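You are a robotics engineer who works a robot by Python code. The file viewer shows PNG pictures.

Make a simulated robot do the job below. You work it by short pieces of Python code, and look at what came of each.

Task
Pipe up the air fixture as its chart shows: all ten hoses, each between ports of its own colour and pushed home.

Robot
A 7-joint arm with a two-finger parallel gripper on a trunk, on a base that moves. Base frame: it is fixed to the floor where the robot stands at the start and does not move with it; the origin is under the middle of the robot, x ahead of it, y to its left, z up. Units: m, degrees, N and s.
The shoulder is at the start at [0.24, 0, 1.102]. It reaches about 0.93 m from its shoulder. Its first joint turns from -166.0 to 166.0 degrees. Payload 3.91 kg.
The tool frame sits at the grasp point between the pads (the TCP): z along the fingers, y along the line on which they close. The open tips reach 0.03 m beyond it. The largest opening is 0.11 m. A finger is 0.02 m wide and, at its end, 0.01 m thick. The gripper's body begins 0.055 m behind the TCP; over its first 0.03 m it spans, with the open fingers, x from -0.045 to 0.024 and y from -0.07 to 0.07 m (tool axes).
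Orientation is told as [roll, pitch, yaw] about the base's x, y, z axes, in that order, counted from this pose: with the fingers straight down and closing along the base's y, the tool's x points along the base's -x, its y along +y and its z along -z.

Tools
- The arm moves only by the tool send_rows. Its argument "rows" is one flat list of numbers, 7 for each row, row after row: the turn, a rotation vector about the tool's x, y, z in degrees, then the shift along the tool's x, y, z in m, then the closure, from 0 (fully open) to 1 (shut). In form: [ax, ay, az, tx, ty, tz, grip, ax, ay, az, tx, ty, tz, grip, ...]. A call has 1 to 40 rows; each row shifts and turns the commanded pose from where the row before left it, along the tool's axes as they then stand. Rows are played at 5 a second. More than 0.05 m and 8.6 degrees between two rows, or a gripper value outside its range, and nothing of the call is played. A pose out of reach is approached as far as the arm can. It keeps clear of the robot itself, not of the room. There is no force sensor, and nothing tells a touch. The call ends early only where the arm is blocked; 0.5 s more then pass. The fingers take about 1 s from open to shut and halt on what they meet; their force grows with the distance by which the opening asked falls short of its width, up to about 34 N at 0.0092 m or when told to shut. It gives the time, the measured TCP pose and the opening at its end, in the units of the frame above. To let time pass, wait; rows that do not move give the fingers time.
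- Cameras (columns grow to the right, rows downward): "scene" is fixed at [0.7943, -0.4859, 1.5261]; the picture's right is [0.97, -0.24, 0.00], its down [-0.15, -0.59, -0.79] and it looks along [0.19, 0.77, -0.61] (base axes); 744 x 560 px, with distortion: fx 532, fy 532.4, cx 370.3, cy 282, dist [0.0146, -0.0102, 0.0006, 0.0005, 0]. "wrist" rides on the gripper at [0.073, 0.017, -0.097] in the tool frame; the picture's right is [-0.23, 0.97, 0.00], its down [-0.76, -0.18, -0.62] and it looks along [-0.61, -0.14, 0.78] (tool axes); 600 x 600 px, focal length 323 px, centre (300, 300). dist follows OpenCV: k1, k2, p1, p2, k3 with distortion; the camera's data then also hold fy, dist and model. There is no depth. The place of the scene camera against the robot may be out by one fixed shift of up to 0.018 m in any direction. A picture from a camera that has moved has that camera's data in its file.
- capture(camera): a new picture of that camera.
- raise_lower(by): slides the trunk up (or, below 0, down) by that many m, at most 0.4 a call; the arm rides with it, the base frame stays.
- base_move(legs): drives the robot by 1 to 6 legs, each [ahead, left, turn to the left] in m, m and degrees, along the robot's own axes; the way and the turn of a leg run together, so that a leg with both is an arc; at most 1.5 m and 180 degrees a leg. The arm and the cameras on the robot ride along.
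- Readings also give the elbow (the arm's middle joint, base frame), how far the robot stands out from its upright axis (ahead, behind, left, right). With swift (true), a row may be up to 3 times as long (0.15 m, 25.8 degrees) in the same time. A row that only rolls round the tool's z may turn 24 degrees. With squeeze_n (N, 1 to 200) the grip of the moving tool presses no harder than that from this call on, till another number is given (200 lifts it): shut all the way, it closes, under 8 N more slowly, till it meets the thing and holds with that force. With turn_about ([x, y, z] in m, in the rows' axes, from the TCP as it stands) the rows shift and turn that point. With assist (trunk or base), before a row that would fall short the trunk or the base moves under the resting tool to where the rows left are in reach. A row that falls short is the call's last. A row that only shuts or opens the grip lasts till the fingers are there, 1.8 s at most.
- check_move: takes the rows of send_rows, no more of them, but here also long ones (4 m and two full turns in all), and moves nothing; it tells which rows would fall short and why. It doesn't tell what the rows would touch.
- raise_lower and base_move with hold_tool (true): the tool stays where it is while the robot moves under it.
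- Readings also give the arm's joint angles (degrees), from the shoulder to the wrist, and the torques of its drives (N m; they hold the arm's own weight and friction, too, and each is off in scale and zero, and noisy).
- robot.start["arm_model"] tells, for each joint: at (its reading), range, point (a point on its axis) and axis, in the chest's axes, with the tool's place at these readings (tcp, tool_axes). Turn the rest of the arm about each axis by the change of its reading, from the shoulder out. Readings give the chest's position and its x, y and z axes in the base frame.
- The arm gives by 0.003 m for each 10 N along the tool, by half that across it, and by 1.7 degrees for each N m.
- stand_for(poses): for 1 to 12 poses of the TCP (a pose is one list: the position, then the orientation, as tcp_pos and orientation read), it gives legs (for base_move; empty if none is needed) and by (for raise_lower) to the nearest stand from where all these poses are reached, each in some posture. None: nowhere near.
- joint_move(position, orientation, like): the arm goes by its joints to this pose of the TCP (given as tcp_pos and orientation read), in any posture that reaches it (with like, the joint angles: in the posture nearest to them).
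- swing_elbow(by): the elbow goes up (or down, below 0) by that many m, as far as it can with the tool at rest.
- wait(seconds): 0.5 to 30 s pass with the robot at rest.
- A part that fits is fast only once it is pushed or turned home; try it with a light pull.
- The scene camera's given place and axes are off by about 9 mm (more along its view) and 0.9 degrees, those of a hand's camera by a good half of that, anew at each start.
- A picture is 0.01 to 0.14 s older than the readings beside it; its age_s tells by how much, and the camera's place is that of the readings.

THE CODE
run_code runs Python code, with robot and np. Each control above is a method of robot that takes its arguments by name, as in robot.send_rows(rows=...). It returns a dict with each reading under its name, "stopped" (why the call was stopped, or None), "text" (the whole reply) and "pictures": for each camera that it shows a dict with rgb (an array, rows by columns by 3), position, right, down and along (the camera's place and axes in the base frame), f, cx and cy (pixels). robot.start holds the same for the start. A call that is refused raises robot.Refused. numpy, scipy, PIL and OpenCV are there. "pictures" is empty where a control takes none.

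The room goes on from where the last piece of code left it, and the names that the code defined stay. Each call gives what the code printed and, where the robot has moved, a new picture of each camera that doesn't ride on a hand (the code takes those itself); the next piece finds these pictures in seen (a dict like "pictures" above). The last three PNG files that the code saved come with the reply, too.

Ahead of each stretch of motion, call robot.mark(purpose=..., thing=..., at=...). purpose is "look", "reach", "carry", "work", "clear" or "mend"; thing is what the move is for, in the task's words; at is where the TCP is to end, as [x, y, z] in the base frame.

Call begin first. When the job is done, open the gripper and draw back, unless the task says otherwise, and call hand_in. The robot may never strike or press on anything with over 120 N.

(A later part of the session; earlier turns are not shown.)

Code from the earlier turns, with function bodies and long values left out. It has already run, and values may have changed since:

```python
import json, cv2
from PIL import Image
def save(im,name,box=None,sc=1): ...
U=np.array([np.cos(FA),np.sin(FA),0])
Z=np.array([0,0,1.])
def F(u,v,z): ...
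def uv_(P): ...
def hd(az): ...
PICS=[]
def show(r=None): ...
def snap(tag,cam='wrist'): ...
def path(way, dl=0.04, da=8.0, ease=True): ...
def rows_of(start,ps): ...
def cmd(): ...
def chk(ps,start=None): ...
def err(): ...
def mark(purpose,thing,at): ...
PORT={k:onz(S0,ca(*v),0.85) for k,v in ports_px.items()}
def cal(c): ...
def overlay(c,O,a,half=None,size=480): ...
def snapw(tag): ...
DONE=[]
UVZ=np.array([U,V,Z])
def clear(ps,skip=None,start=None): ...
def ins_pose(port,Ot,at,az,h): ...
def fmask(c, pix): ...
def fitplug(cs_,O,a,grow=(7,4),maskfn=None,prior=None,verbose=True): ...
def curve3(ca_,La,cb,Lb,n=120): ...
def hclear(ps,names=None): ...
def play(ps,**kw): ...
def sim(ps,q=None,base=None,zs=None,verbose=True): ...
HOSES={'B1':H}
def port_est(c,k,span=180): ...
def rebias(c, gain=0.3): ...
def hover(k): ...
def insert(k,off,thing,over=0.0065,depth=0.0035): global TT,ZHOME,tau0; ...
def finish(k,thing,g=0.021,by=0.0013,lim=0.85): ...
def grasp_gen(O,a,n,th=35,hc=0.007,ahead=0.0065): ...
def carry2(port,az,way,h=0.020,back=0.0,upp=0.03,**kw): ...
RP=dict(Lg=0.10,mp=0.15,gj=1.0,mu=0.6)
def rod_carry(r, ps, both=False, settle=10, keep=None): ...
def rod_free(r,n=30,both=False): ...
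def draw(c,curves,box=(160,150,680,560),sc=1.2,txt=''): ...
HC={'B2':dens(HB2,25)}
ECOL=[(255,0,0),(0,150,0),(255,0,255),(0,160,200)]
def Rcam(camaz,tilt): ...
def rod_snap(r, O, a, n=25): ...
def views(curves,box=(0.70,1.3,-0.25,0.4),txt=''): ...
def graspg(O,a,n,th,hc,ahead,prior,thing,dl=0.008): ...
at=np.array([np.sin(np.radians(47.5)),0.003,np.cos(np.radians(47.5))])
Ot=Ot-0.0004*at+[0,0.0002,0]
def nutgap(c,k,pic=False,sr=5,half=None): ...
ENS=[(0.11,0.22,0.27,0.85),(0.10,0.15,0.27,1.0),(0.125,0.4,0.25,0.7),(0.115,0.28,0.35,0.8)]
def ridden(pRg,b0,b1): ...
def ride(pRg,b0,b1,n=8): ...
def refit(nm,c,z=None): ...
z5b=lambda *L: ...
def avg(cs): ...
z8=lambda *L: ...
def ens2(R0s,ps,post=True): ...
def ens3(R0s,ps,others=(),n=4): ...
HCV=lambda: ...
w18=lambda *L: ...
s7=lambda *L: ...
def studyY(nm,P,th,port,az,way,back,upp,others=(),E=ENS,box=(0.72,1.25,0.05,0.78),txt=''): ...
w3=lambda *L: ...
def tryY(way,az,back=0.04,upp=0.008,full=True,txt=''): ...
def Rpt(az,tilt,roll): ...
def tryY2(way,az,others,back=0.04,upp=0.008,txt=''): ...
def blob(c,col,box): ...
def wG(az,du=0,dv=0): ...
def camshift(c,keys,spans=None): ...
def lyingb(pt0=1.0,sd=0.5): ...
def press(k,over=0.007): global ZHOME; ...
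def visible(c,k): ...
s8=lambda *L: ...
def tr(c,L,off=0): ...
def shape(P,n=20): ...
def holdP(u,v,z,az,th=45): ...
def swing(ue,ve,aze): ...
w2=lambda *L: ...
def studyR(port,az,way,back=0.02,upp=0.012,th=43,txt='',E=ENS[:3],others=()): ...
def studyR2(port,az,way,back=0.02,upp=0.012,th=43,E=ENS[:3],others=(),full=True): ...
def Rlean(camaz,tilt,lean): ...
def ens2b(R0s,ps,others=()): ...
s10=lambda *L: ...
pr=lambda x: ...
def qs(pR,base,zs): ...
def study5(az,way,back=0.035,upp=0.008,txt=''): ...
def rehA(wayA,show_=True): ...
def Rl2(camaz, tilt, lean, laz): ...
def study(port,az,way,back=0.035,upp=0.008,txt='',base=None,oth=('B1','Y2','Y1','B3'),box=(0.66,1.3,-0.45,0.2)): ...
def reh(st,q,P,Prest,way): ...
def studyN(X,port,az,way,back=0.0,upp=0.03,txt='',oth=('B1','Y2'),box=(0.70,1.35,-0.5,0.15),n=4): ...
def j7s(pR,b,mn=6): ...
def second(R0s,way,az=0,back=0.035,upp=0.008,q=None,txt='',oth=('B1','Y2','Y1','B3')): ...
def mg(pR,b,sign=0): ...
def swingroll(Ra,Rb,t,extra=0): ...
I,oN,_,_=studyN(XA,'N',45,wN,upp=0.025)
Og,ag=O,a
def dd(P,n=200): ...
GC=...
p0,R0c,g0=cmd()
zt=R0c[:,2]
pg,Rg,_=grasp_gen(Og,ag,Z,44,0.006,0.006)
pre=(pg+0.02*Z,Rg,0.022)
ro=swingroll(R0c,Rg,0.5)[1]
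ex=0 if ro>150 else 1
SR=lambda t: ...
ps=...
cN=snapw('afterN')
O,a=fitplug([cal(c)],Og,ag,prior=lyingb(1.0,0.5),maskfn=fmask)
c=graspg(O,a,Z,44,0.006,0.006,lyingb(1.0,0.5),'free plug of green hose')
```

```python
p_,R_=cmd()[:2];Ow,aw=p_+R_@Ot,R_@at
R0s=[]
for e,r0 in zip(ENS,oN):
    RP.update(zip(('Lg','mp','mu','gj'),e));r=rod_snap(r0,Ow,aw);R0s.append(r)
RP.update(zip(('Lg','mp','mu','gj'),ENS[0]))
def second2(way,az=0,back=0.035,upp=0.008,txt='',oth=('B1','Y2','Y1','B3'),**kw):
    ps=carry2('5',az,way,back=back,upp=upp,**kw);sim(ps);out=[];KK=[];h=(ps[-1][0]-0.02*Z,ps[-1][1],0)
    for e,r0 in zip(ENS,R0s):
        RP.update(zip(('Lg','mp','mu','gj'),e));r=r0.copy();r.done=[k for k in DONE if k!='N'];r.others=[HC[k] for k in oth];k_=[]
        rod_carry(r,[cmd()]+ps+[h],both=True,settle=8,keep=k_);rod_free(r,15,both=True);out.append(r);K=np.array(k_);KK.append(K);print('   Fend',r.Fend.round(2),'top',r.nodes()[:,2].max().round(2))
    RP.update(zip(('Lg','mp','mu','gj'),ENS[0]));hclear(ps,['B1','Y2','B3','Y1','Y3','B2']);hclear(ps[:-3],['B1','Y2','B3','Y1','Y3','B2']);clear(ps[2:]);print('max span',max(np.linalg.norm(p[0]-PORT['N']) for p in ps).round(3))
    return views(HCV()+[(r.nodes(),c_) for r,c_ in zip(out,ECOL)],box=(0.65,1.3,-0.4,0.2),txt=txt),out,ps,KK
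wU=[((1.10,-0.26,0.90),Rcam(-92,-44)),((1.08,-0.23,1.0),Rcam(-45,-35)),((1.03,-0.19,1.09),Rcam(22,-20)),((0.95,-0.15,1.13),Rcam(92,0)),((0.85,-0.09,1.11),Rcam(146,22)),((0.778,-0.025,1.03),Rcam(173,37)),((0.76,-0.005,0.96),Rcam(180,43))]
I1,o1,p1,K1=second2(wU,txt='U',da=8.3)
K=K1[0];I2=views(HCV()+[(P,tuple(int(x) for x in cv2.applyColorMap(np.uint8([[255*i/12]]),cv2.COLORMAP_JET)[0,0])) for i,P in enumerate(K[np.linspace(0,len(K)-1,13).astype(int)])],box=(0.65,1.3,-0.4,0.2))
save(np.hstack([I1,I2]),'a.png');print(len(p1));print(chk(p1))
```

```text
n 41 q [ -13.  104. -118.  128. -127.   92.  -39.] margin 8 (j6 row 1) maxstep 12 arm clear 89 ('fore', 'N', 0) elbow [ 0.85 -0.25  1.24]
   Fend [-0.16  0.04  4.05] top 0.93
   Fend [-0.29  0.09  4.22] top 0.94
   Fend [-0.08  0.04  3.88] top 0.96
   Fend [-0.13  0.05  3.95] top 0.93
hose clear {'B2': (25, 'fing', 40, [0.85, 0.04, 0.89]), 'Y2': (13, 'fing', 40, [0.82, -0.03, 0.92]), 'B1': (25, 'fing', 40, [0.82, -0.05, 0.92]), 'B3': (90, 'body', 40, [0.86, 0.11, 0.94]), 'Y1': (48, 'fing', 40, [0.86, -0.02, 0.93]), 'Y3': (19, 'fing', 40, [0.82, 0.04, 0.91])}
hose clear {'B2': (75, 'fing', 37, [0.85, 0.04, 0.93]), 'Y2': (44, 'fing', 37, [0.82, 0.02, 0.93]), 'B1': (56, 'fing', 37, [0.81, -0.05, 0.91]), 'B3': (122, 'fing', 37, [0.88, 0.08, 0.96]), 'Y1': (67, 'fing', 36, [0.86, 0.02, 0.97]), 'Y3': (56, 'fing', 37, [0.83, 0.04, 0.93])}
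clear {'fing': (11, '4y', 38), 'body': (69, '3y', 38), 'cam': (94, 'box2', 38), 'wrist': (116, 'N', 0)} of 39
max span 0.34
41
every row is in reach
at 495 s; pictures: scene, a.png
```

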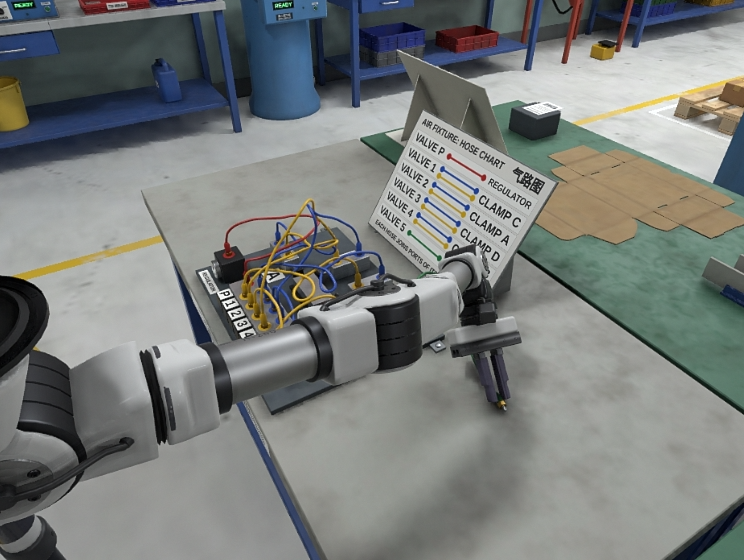

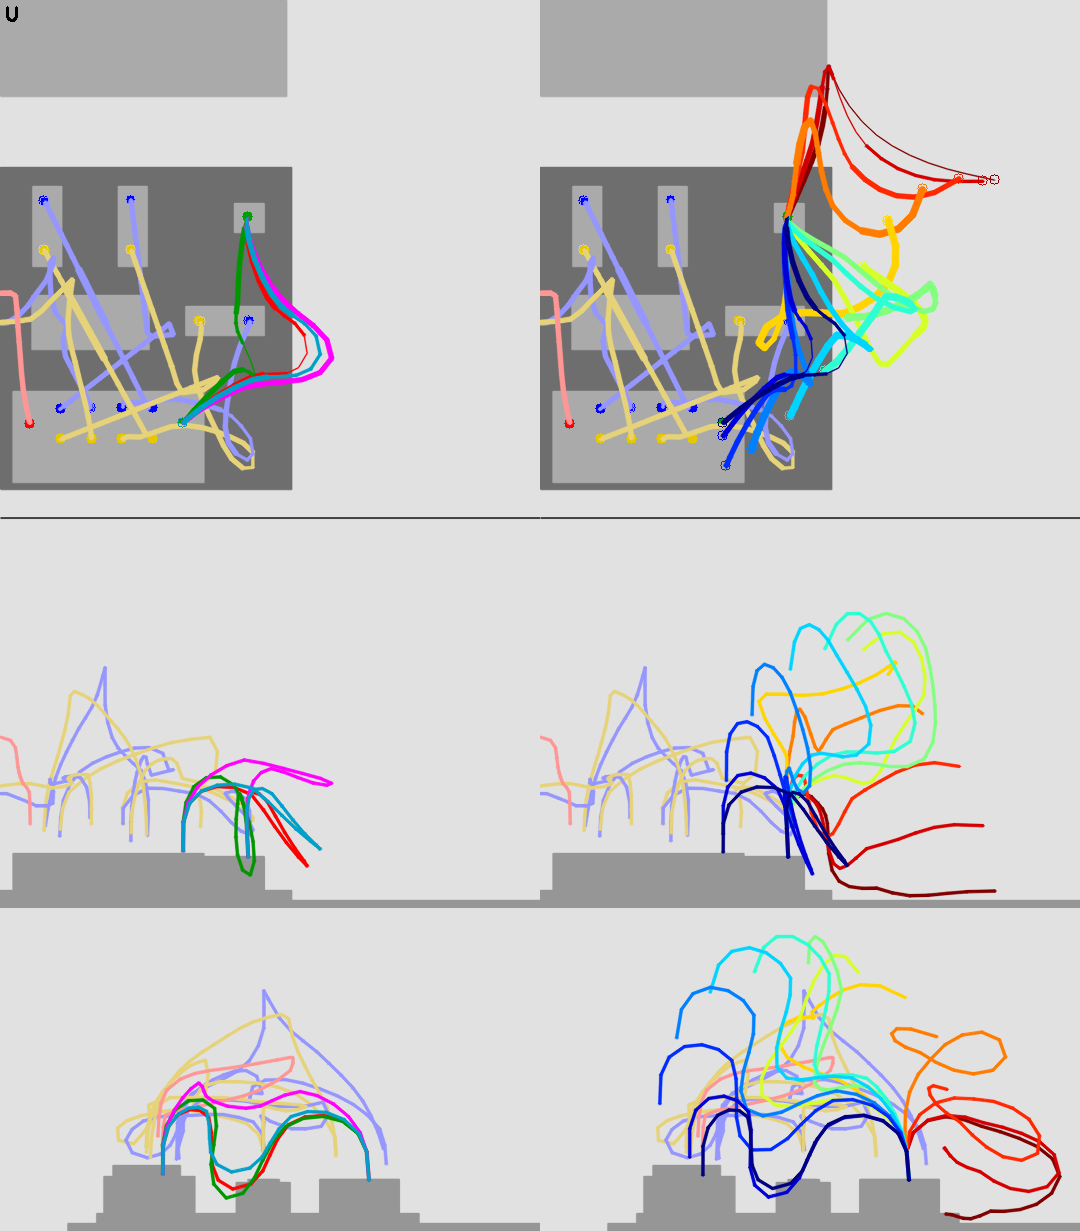

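```python
ph,Rh=ins_pose('5',Ot,at,0,0.02);print(uv_(ph))
ps=path([cmd()]+[(F(*p),R,0) for p,R in wU[:-1]]+[(ph+0.04*Z-0.045*U,Rh,0)],da=8.3);print(len(ps));sim(ps);hclear(ps,['B1','Y2','Y1','Y3']);t=chk(ps);print(t)
if t.startswith('every') and len(ps)<=40:
    mark('carry','green hose plug to valve 5',ps[-1][0]);play(ps);show();print(err())
    c=snapw('front5');s3=snap('front5','scene')
    save(np.hstack([draw(c,[(HC[k],(255,255,255)) for k in ('B1','Y2')],box=(0,0,600,600),sc=1.5),cv2.resize(s3['rgb'][170:440,190:460],(900,900),interpolation=cv2.INTER_CUBIC)]),'a.png')
```

```text
[ 0.8082 -0.0029  0.9064]
39
n 39 q [ -15.  106. -112.  133. -120.   98.  -36.] margin 8 (j6 row 1) maxstep 12 arm clear 89 ('fore', 'N', 0) elbow [ 0.84 -0.24  1.26]
hose clear {'Y2': (33, 'fing', 38, [0.82, 0.02, 0.93]), 'B1': (43, 'fing', 38, [0.81, -0.05, 0.91]), 'Y1': (64, 'fing', 36, [0.86, 0.02, 0.97]), 'Y3': (43, 'fing', 38, [0.82, 0.04, 0.92])}
every row is in reach
t 503.6 uvz [ 0.7627 -0.0024  0.9459] ori [0.0, -44.4, 16.4] gap 0.0124 q [-16.7, 107.9, -112.5, 132.8, -118.4, 97.6, -34.7] elbow [ 0.8395 -0.2307  1.263 ] base [0.336, -0.215, 10.3] chest z 1.1659 stopped None
(array([-0.4832,  0.495 , -0.5064]), array([-0.1928, -0.1296,  0.0486]))
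at 504 s; pictures: scene, a.png
```

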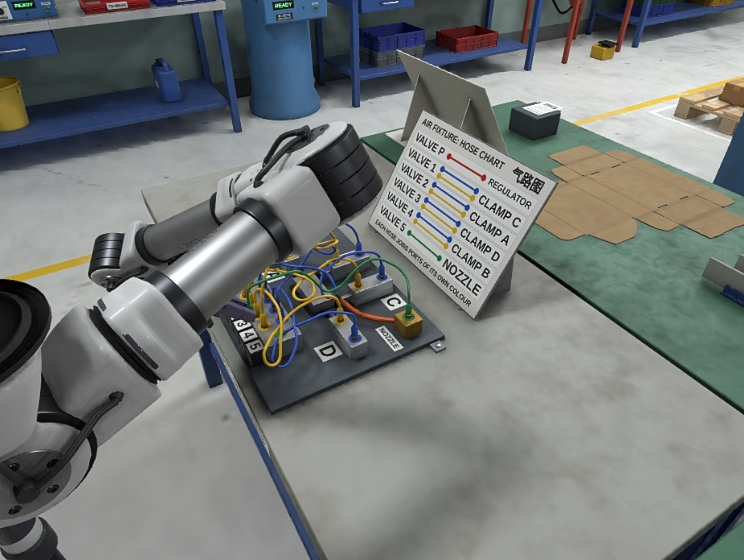

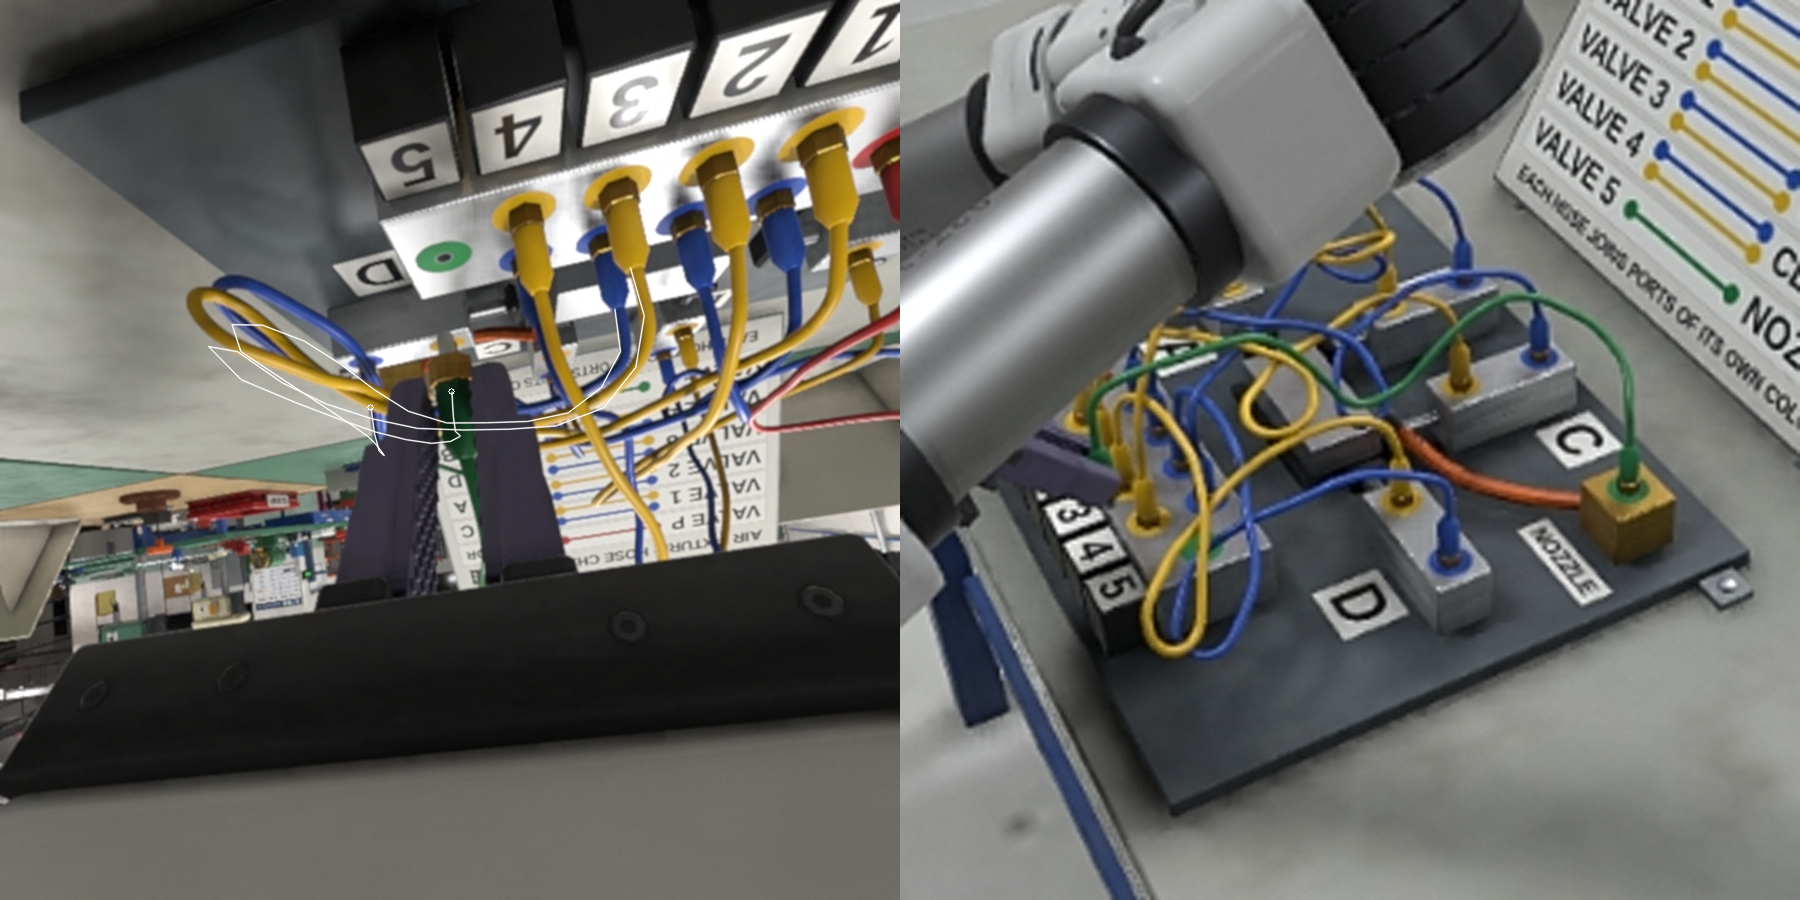

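```python
def zoomg(c,box,sc,step=10):
    I=np.array(Image.fromarray(c['rgb']).crop(box).resize((int((box[2]-box[0])*sc),int((box[3]-box[1])*sc)),Image.LANCZOS)).copy()
    for x in range((box[0]//step+1)*step,box[2],step):
        X=int((x-box[0]+.5)*sc);cv2.line(I,(X,0),(X,8),(255,255,255),1);cv2.putText(I,str(x),(X-14,22),0,0.42,(255,0,255),1)
    for y in range((box[1]//step+1)*step,box[3],step):
        Y=int((y-box[1]+.5)*sc);cv2.line(I,(0,Y),(8,Y),(255,255,255),1);cv2.putText(I,str(y),(10,Y+4),0,0.42,(255,0,255),1)
    return I
save(zoomg(c,(110,110,470,330),5,20),'a.png');save(zoomg(s3,(235,260,375,380),9),'b.png')
```

```text
at 504 s; pictures: a.png, b.png
```

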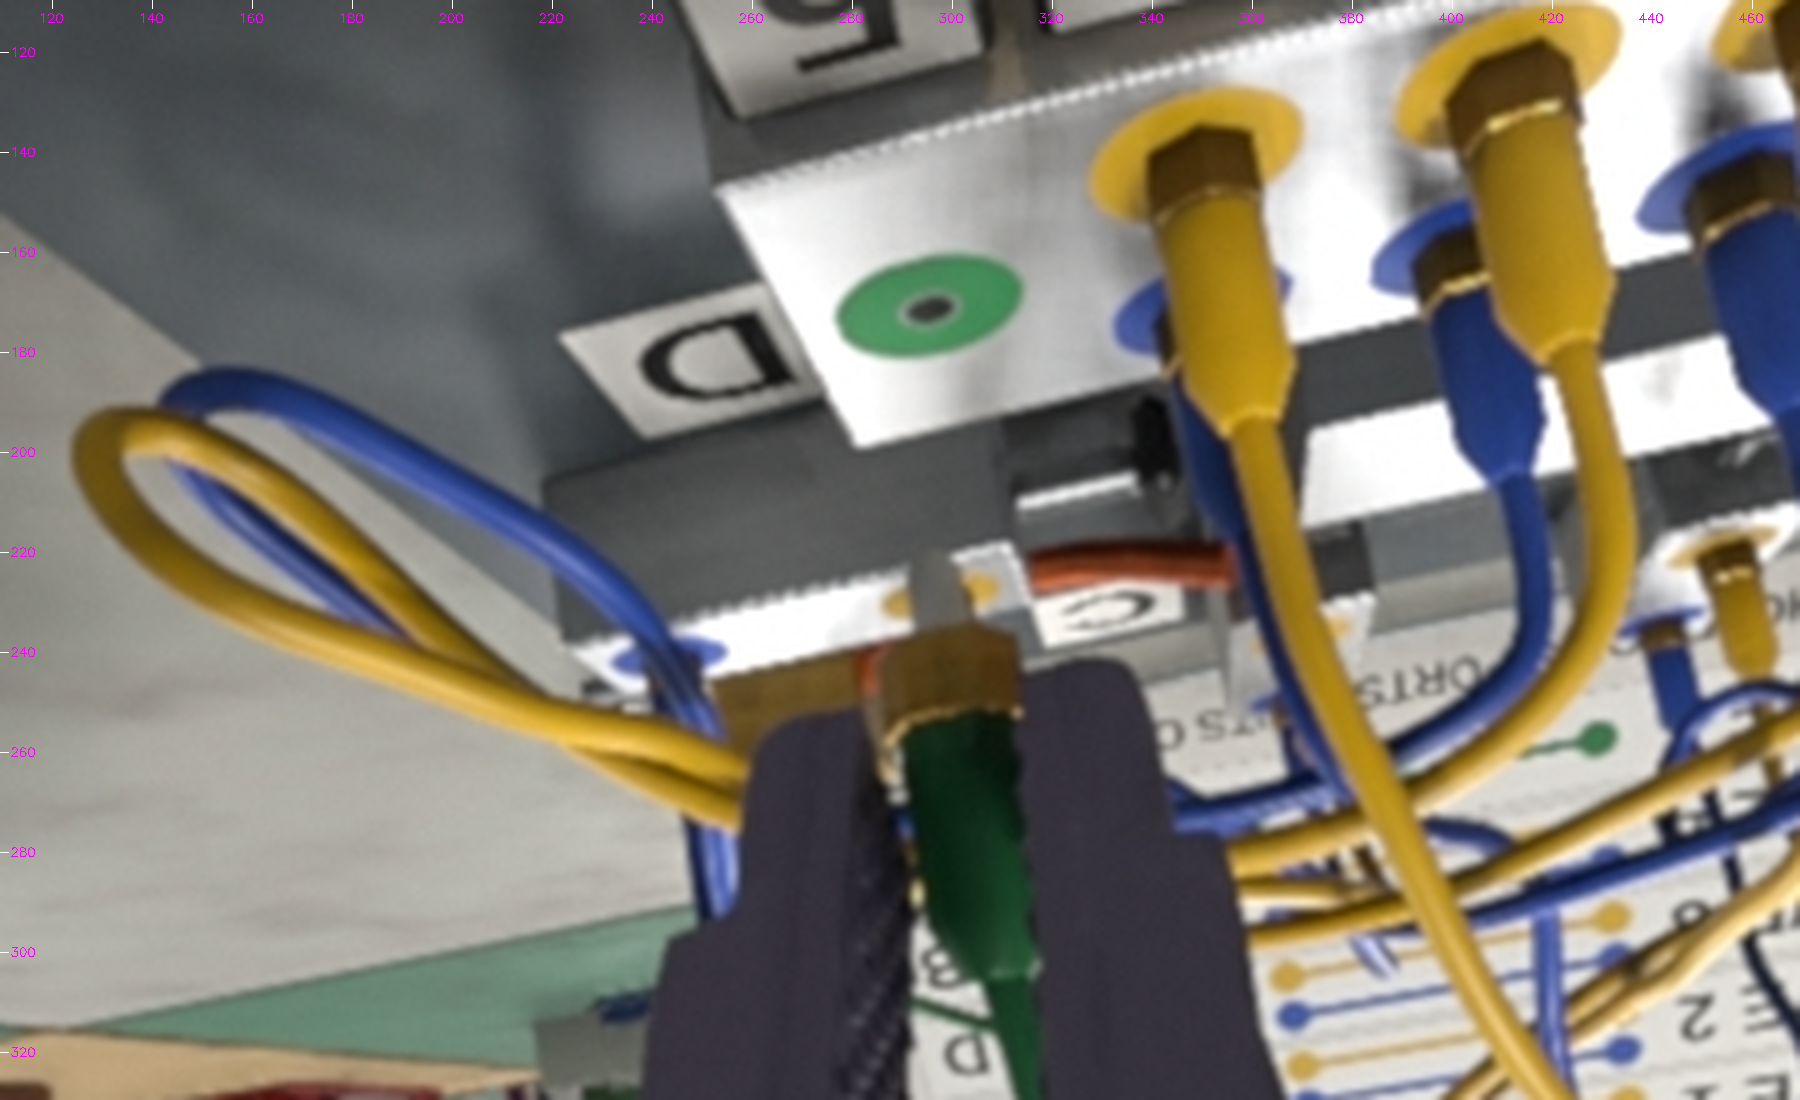

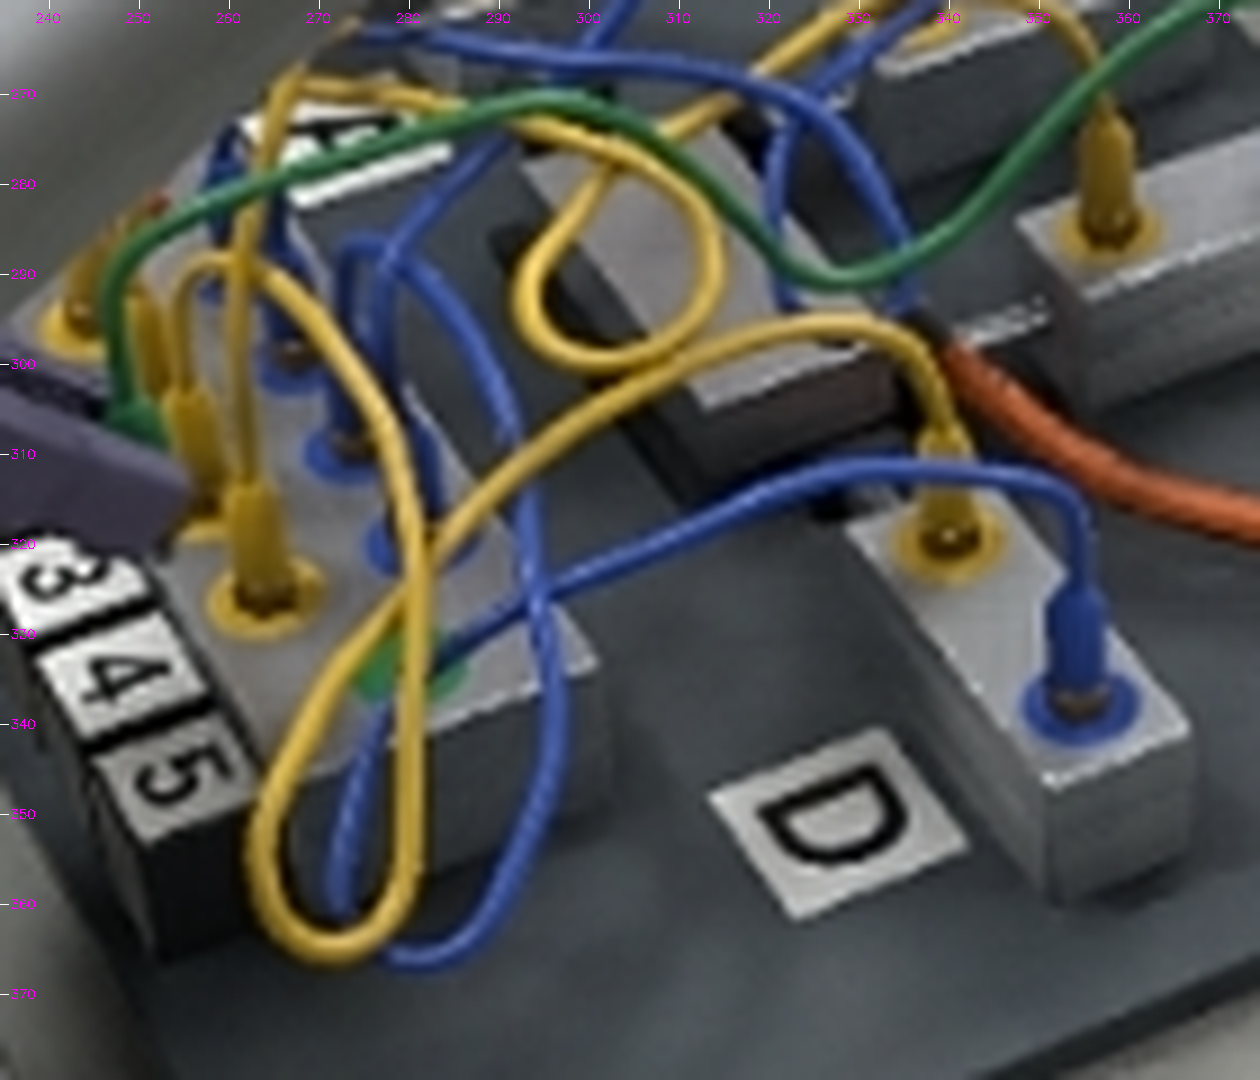

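```python
Yw=np.array([(424,179),(430,198),(432,218),(426,238),(410,257),(390,270),(370,278),(355,281),(305,281),(257,272),(225,257),(197,239),(175,217),(155,201),(138,196),(128,202),(135,217),(150,231),(180,243),(220,253),(258,262),(290,274),(303,280),(303,268),(301,258)],float)
Ys=np.array([(255,303),(255,296),(256,290.5),(260,289),(265,291),(271,297),(276,305),(279.5,314),(281,323),(280.5,335),(280,348),(279.5,358),(276,363.5),(271.5,365),(266.5,362),(263.5,355),(265,346),(271,335),(279,326),(288,315),(300,305),(314,298),(328,295.5),(336,298),(339.5,307)],float)
Y2n=np.array([uv_(p) for p in curve3(cal(c),Yw,cal(s3),Ys)])
Bw=np.array([(412,206),(416,222),(416,238),(407,251),(390,261),(365,269),(345,273),(300,270),(257,262),(222,255),(190,238),(165,222),(148,203),(145,192),(155,187),(170,191),(195,205),(222,221),(238,236),(248,253),(252,275),(255,292),(251,285),(248,270)],float)
Bs=np.array([(273,298),(273,291),(274,287),(278,287),(284,292),(289,300),(293,311),(294.5,325),(296,338),(295,350),(291,360),(286,365.5),(281,366),(275,363.5),(272,357),(273.5,347),(278,338),(287,330),(298,324),(313,317),(327,312),(340,311.5),(351,314),(354.5,318),(354.5,325)],float)
B1n=np.array([uv_(p) for p in curve3(cal(c),Bw,cal(s3),Bs)])
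print(Y2n.round(3).tolist());print(B1n.round(3).tolist())
save(np.hstack([draw(c,[(Y2n,(255,0,0)),(B1n,(0,255,255))],box=(100,100,480,400),sc=2.4),draw(s3,[(Y2n,(255,0,0)),(B1n,(0,255,255))],box=(235,260,375,380),sc=6)]),'a.png')
```

```text
[[0.813, 0.065, 0.887], [0.816, 0.067, 0.898], [0.82, 0.065, 0.909], [0.821, 0.058, 0.917], [0.82, 0.049, 0.924], [0.822, 0.039, 0.928], [0.825, 0.029, 0.93], [0.828, 0.017, 0.929], [0.829, 0.007, 0.927], [0.83, -0.005, 0.925], [0.829, -0.015, 0.922], [0.828, -0.026, 0.918], [0.825, -0.036, 0.913], [0.822, -0.045, 0.908], [0.817, -0.053, 0.901], [0.813, -0.061, 0.894], [0.809, -0.067, 0.886], [0.805, -0.073, 0.877], [0.798, -0.079, 0.871], [0.788, -0.083, 0.872], [0.78, -0.082, 0.88], [0.778, -0.077, 0.889], [0.782, -0.07, 0.897], [0.789, -0.062, 0.901], [0.797, -0.055, 0.903], [0.807, -0.048, 0.904], [0.816, -0.042, 0.905], [0.826, -0.036, 0.907], [0.835, -0.031, 0.908], [0.845, -0.025, 0.91], [0.855, -0.021, 0.912], [0.866, -0.018, 0.913], [0.877, -0.016, 0.914], [0.888, -0.015, 0.913], [0.9, -0.016, 0.912], [0.911, -0.017, 0.91], [0.922, -0.018, 0.908], [0.932, -0.02, 0.904], [0.939, -0.021, 0.896], [0.943, -0.021, 0.885]]
[[0.848, 0.065, 0.886], [0.85, 0.065, 0.897], [0.851, 0.061, 0.907], [0.851, 0.053, 0.914], [0.854, 0.043, 0.917], [0.857, 0.032, 0.918], [0.858, 0.021, 0.918], [0.858, 0.01, 0.917], [0.857, -0.0, 0.914], [0.856, -0.011, 0.911], [0.854, -0.021, 0.908], [0.851, -0.031, 0.905], [0.847, -0.041, 0.901], [0.844, -0.051, 0.898], [0.84, -0.061, 0.894], [0.836, -0.07, 0.888], [0.831, -0.077, 0.882], [0.825, -0.084, 0.876], [0.817, -0.089, 0.87], [0.808, -0.089, 0.865], [0.798, -0.084, 0.863], [0.793, -0.075, 0.866], [0.794, -0.065, 0.871], [0.799, -0.057, 0.877], [0.806, -0.051, 0.882], [0.815, -0.046, 0.886], [0.825,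 -0.044, 0.89], [0.836, -0.044, 0.894], [0.846, -0.045, 0.898], [0.856, -0.048, 0.902], [0.866, -0.05, 0.906], [0.876, -0.053, 0.91], [0.886, -0.056, 0.913], [0.897, -0.058, 0.913], [0.908, -0.061, 0.912], [0.918, -0.064, 0.91], [0.928, -0.067, 0.907], [0.938, -0.071, 0.903], [0.944, -0.074, 0.895], [0.945, -0.076, 0.884]]
at 504 s; pictures: a.png
```

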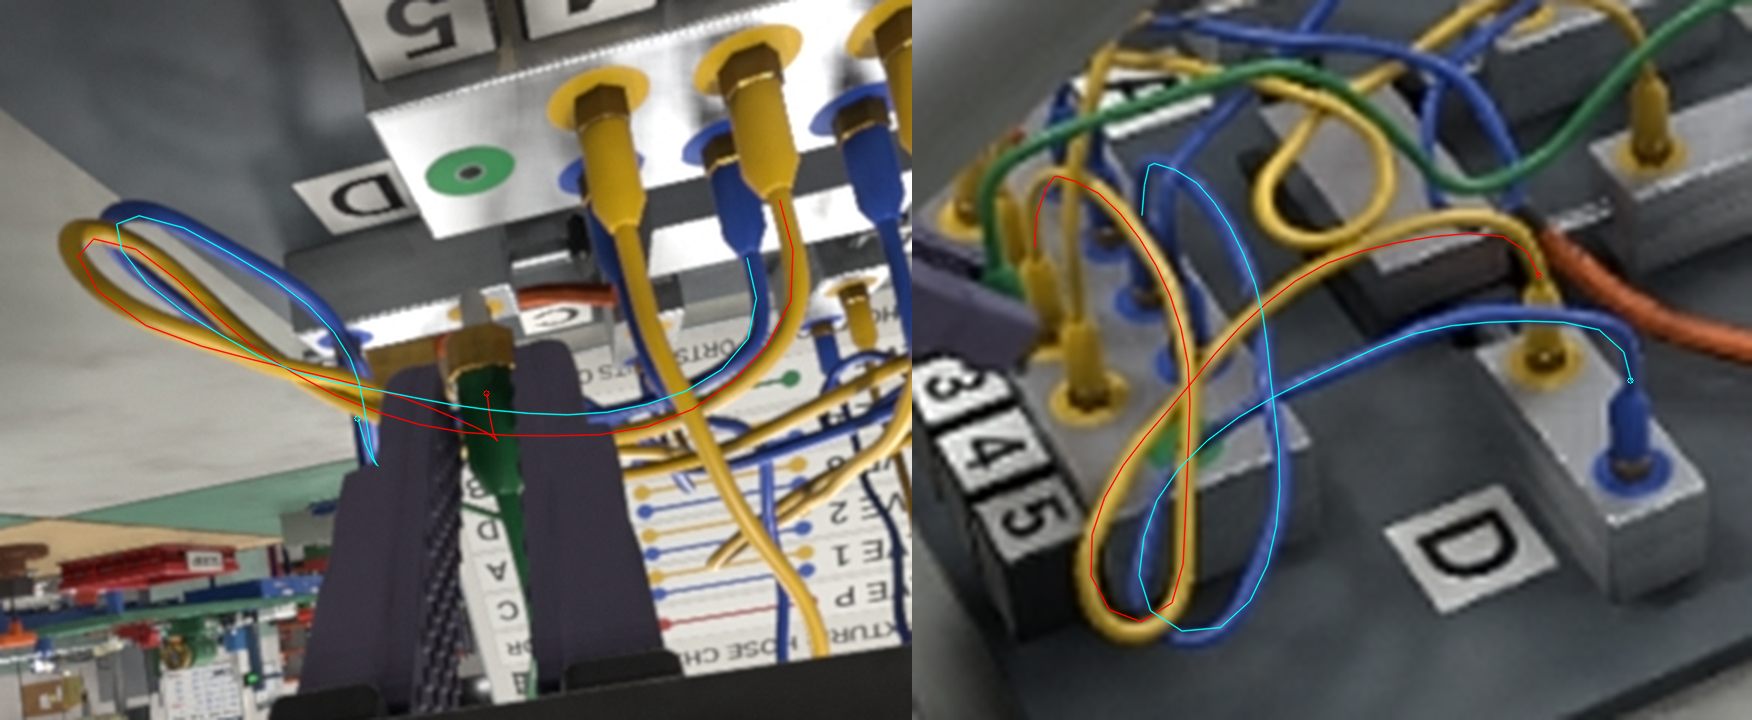

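```python
HC['Y2'],HC['B1']=Y2n,B1n;HOSES['Y2'],HOSES['B1']=Y2n@UVZ,B1n@UVZ;HOSES.pop('G',None)
P5e=port_est(c,'5');x=camshift(c,['5','4y','3y','2y'],{'4y':110,'3y':110,'2y':110})
print({k:nutgap(c,k) for k in ('4y','3y','2y','1y')})
for az in (-6,0,6):
    ph,Rh=ins_pose('5',Ot,at,az,0.018);pi_,_=ins_pose('5',Ot,at,az,0.0);print('az',az)
    for nm,w in (('hover',(ph,Rh,0.0124)),('in',(pi_,Rh,0.0124)),('open',(pi_,Rh,0.019))): print(nm,end=' ');hclear([w],['B1','Y2','Y3']);clear([w],skip=['5'])
```

```text
port 5 shift px [0.9 2.1] contrast 31 est-map [0.7 0.3 1.1]
5 [0.9 2.1] 31
4y [1.2 2.3] 90
3y [1.5 2.5] 92
2y [1.7 2.3] 89
world shift mm [-0.26  0.38  1.71] res [ 0.   0.1  0.   0.  -0.1 -0.2 -0.   0.1]
{'4y': (np.float64(0.25), 32, 0.97), '3y': (np.float64(0.2), 31, 0.89), '2y': (np.float64(0.4), 29, 0.99), '1y': (np.float64(0.6), 27, 0.95)}
az -6
hover hose clear {'Y2': (14, 'fing', 0, [0.83, -0.03, 0.92]), 'B1': (24, 'fing', 0, [0.83, -0.04, 0.89]), 'Y3': (17, 'fing', 0, [0.82, 0.04, 0.9])}
clear {'fing': (9, '4y', 0), 'body': (63, '3y', 0), 'cam': (90, 'box2', 0), 'wrist': (127, 'box2', 0)} of 1
in hose clear {'Y2': (21, 'fing', 0, [0.82, -0.04, 0.91]), 'B1': (20, 'fing', 0, [0.82, -0.04, 0.89]), 'Y3': (15, 'fing', 0, [0.82, 0.04, 0.88])}
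clear {'fing': (1, '4y', 0), 'body': (50, '3y', 0), 'cam': (80, 'box2', 0), 'wrist': (112, 'box2', 0)} of 1
open hose clear {'Y2': (18, 'fing', 0, [0.82, -0.04, 0.91]), 'B1': (17, 'fing', 0, [0.82, -0.04, 0.89]), 'Y3': (12, 'fing', 0, [0.82, 0.04, 0.88])}
clear {'fing': (-2, '4y', 0), 'body': (50, '3y', 0), 'cam': (80, 'box2', 0), 'wrist': (112, 'box2', 0)} of 1
az 0
hover hose clear {'Y2': (12, 'fing', 0, [0.83, -0.03, 0.92]), 'B1': (24, 'fing', 0, [0.82, -0.04, 0.89]), 'Y3': (18, 'fing', 0, [0.82, 0.04, 0.91])}
clear {'fing': (11, '4y', 0), 'body': (68, '3y', 0), 'cam': (93, 'box2', 0), 'wrist': (128, 'box2', 0)} of 1
in hose clear {'Y2': (18, 'fing', 0, [0.82, -0.04, 0.91]), 'B1': (18, 'fing', 0, [0.82, -0.04, 0.89]), 'Y3': (17, 'fing', 0, [0.82, 0.04, 0.89])}
clear {'fing': (3, '4y', 0), 'body': (54, '3y', 0), 'cam': (84, 'box2', 0), 'wrist': (113, 'box2', 0)} of 1
open hose clear {'Y2': (16, 'fing', 0, [0.82, -0.04, 0.91]), 'B1': (15, 'fing', 0, [0.82, -0.04, 0.89]), 'Y3': (14, 'fing', 0, [0.82, 0.04, 0.89])}
clear {'fing': (1, '4y', 0), 'body': (54, '3y', 0), 'cam': (84, 'box2', 0), 'wrist': (113, 'box2', 0)} of 1
az 6
hover hose clear {'Y2': (10, 'fing', 0, [0.83, -0.03, 0.91]), 'B1': (21, 'fing', 0, [0.82, -0.05, 0.89]), 'Y3': (20, 'fing', 0, [0.82, 0.04, 0.91])}
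clear {'fing': (12, '4y', 0), 'body': (71, '4y', 0), 'cam': (94, 'box2', 0), 'wrist': (127, 'box2', 0)} of 1
in hose clear {'Y2': (15, 'fing', 0, [0.82, -0.04, 0.91]), 'B1': (17, 'fing', 0, [0.82, -0.04, 0.89]), 'Y3': (19, 'fing', 0, [0.82, 0.04, 0.89])}
clear {'fing': (5, 'box2', 0), 'body': (56, 'box2', 0), 'cam': (87, 'box2', 0), 'wrist': (113, 'box2', 0)} of 1
open hose clear {'Y2': (13, 'fing', 0, [0.82, -0.04, 0.91]), 'B1': (14, 'fing', 0, [0.82, -0.04, 0.89]), 'Y3': (15, 'fing', 0, [0.82, 0.04, 0.89])}
clear {'fing': (2, '4y', 0), 'body': (56, 'box2', 0), 'cam': (87, 'box2', 0), 'wrist': (113, 'box2', 0)} of 1
at 504 s; pictures: none, as the robot has not moved
```

```python
ph,Rh=ins_pose('5',Ot,at,8,0.019)
ps=path([cmd(),(ph+0.010*Z-0.03*hd(8),Rh,0),(ph,Rh,0)],dl=0.02);print(len(ps));sim(ps);hclear(ps,['B1','Y2','Y3']);clear(ps);t=chk(ps);print(t)
if t.startswith('every'):
    mark('carry','green hose plug to valve 5',ph);play(ps);show();print(err());c,o=hover('5');x=camshift(c,['5','4y','3y'],{'4y':100,'3y':100})
    s4=snap('h5','scene');save(zoomg(s4,(225,240,440,390),6),'b.png')
```

```text
5
n 5 q [ -11.  107. -120.  131. -131.   86.  -43.] margin 12 (j4 row 1) maxstep 5 arm clear 176 ('fore', 'box2', 4) elbow [ 0.85 -0.26  1.26]
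hose clear {'Y2': (8, 'fing', 4, [0.83, -0.03, 0.92]), 'B1': (20, 'fing', 4, [0.82, -0.05, 0.89]), 'Y3': (21, 'fing', 4, [0.82, 0.04, 0.91])}
clear {'fing': (13, '4y', 4), 'body': (73, '4y', 4), 'cam': (95, 'box2', 4), 'wrist': (128, 'box2', 4)} of 5
every row is in reach
t 505.0 uvz [ 0.8071 -0.0056  0.9055] ori [-0.1, -44.4, 24.7] gap 0.0124 q [-11.8, 106.8, -120.0, 131.4, -131.2, 87.4, -42.4] elbow [ 0.8513 -0.2616  1.2555] base [0.336, -0.215, 10.3] chest z 1.1658 stopped None
(array([-1.311 ,  0.3282,  0.0936]), array([-0.3025, -0.1302, -0.1659]))
port 5 shift px [0.3 2.5] contrast 17 est-map [ 0.5 -0.   1. ]
tip-port [-0.9  0.2  9. ] tilt [0.1 0.1]
5 [0.3 2.5] 17
4y [0.8 3.1] 72
3y [0.6 3.2] 91
world shift mm [0.11 0.01 1.34] res [ 0.2  0.2 -0.2 -0.1  0.  -0.2]
at 505 s; pictures: scene, a.png, b.png
```

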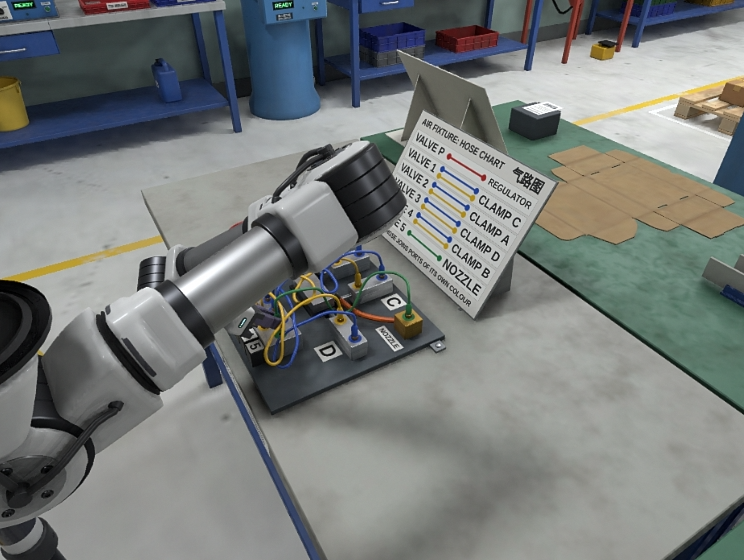

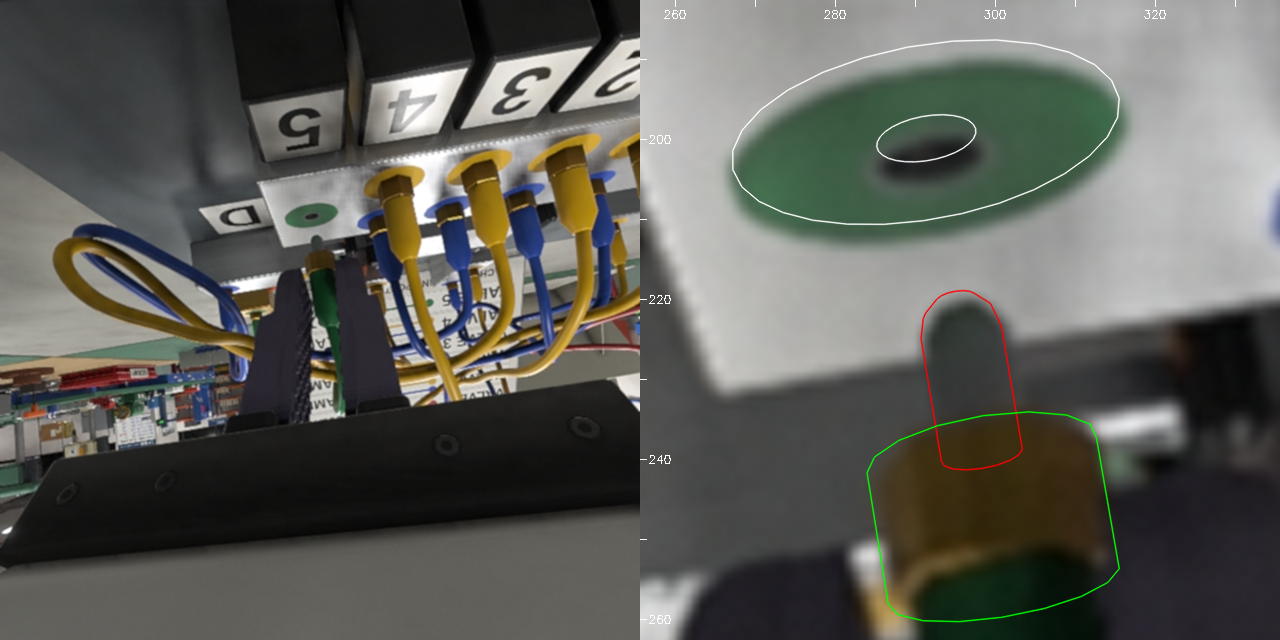

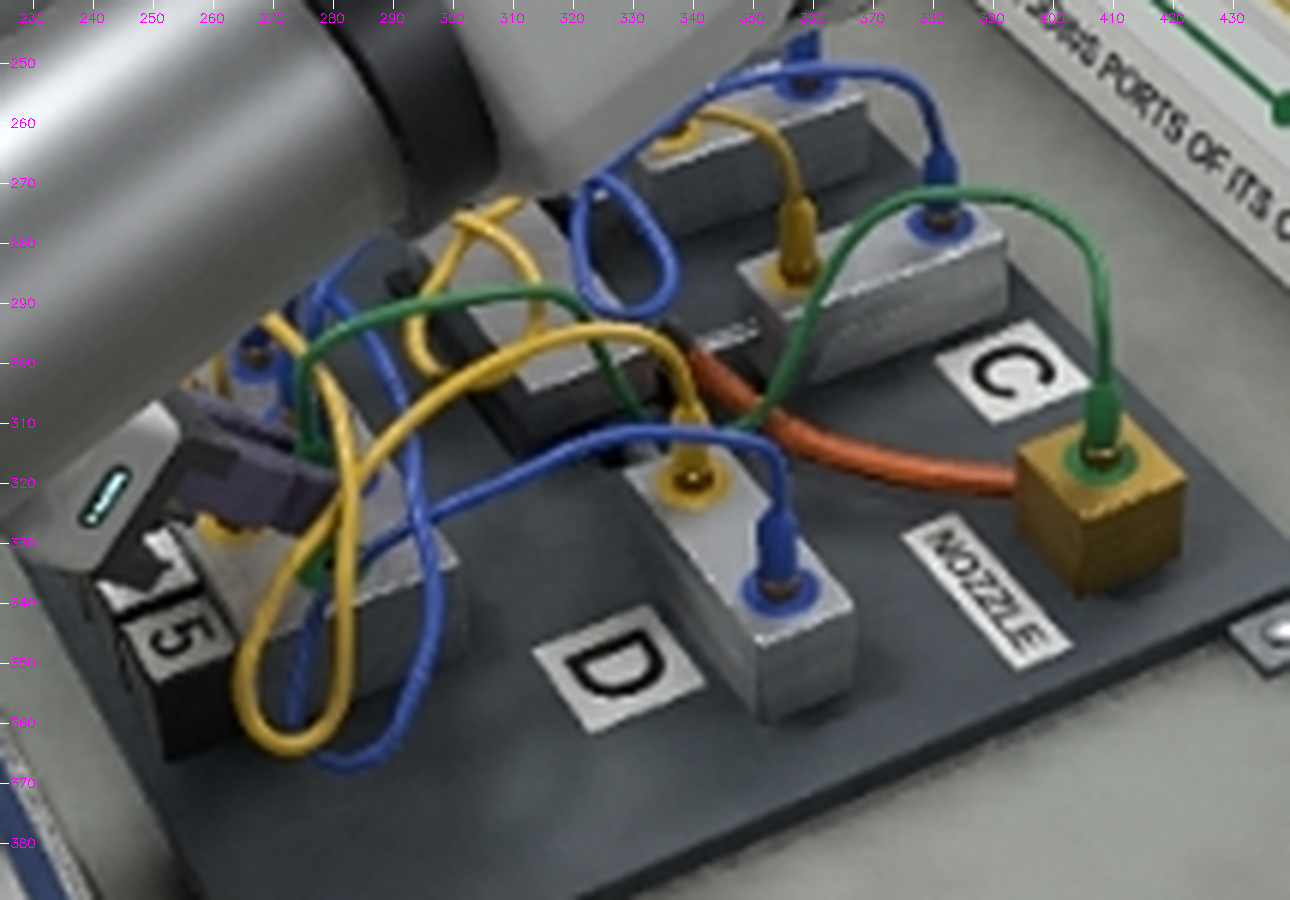

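```python
o5=o+(0.0003*U-0.0002*Z)
ok=insert('5',o5,'green hose plug at valve 5',over=0.007);print(ok,nutgap(PICS[-1],'5'))
```

```text
enter err [-1.3 -0.8  0.1] force [-0.6 -0.5  3. ] seat 7.7 edges [-0.6, -0.1] GAP 8.05 fingers 0.0124
press err [-1.   0.3  7.1] force [ 0.1 -2.9 13.3] seat -0.3 edges [-0.8, -0.8] GAP 0.5 fingers 0.0124
True (np.float64(0.05), 18, 0.54)
at 508 s; pictures: scene, a.png
```

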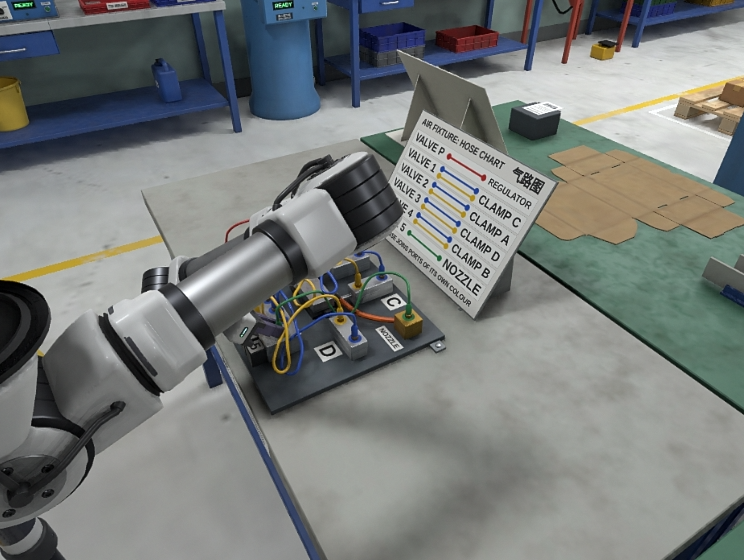

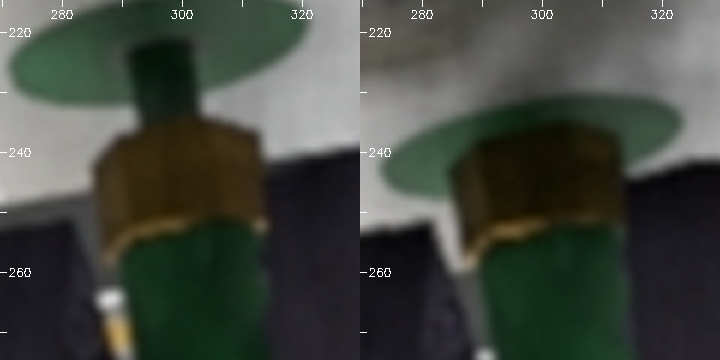

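```python
ok=finish('5','green hose plug at valve 5',g=0.019,by=0.002);print(ok,[nutgap(p_,'5') for p_ in PICS[-2:]],len(DONE))
c5=PICS[-1];print({k:nutgap(c5,k) for k in ('4y','3y','2y','1y','3b','2b')});save(c5['rgb'],'b.png',(100,100,600,400),3)
```

```text
pull err [-1.  -0.5 -1.6] force [ 0.8  0.6 -3.7] seat -0.3 edges [-0.9, -0.8] GAP 0.55 fingers 0.0124
open err [-0.7 -0.8  0.8] force [ 0.1 -0.3  0.6] seat 2.3 edges [1.7, 1.8] GAP 0.55 fingers 0.0193
True [(np.float64(0.05), 19, 0.48), (np.float64(0.0), 19, 0.53)] 20
{'4y': (np.float64(0.1), 21, 0.79), '3y': (np.float64(0.3), 19, 1.08), '2y': (np.float64(0.5), 17, 1.13), '1y': (np.float64(1.7), 15, 0.09), '3b': (np.float64(0.55), 16, 0.55), '2b': (np.float64(0.55), 15, 0.64)}
at 509 s; pictures: scene, a.png, b.png
```

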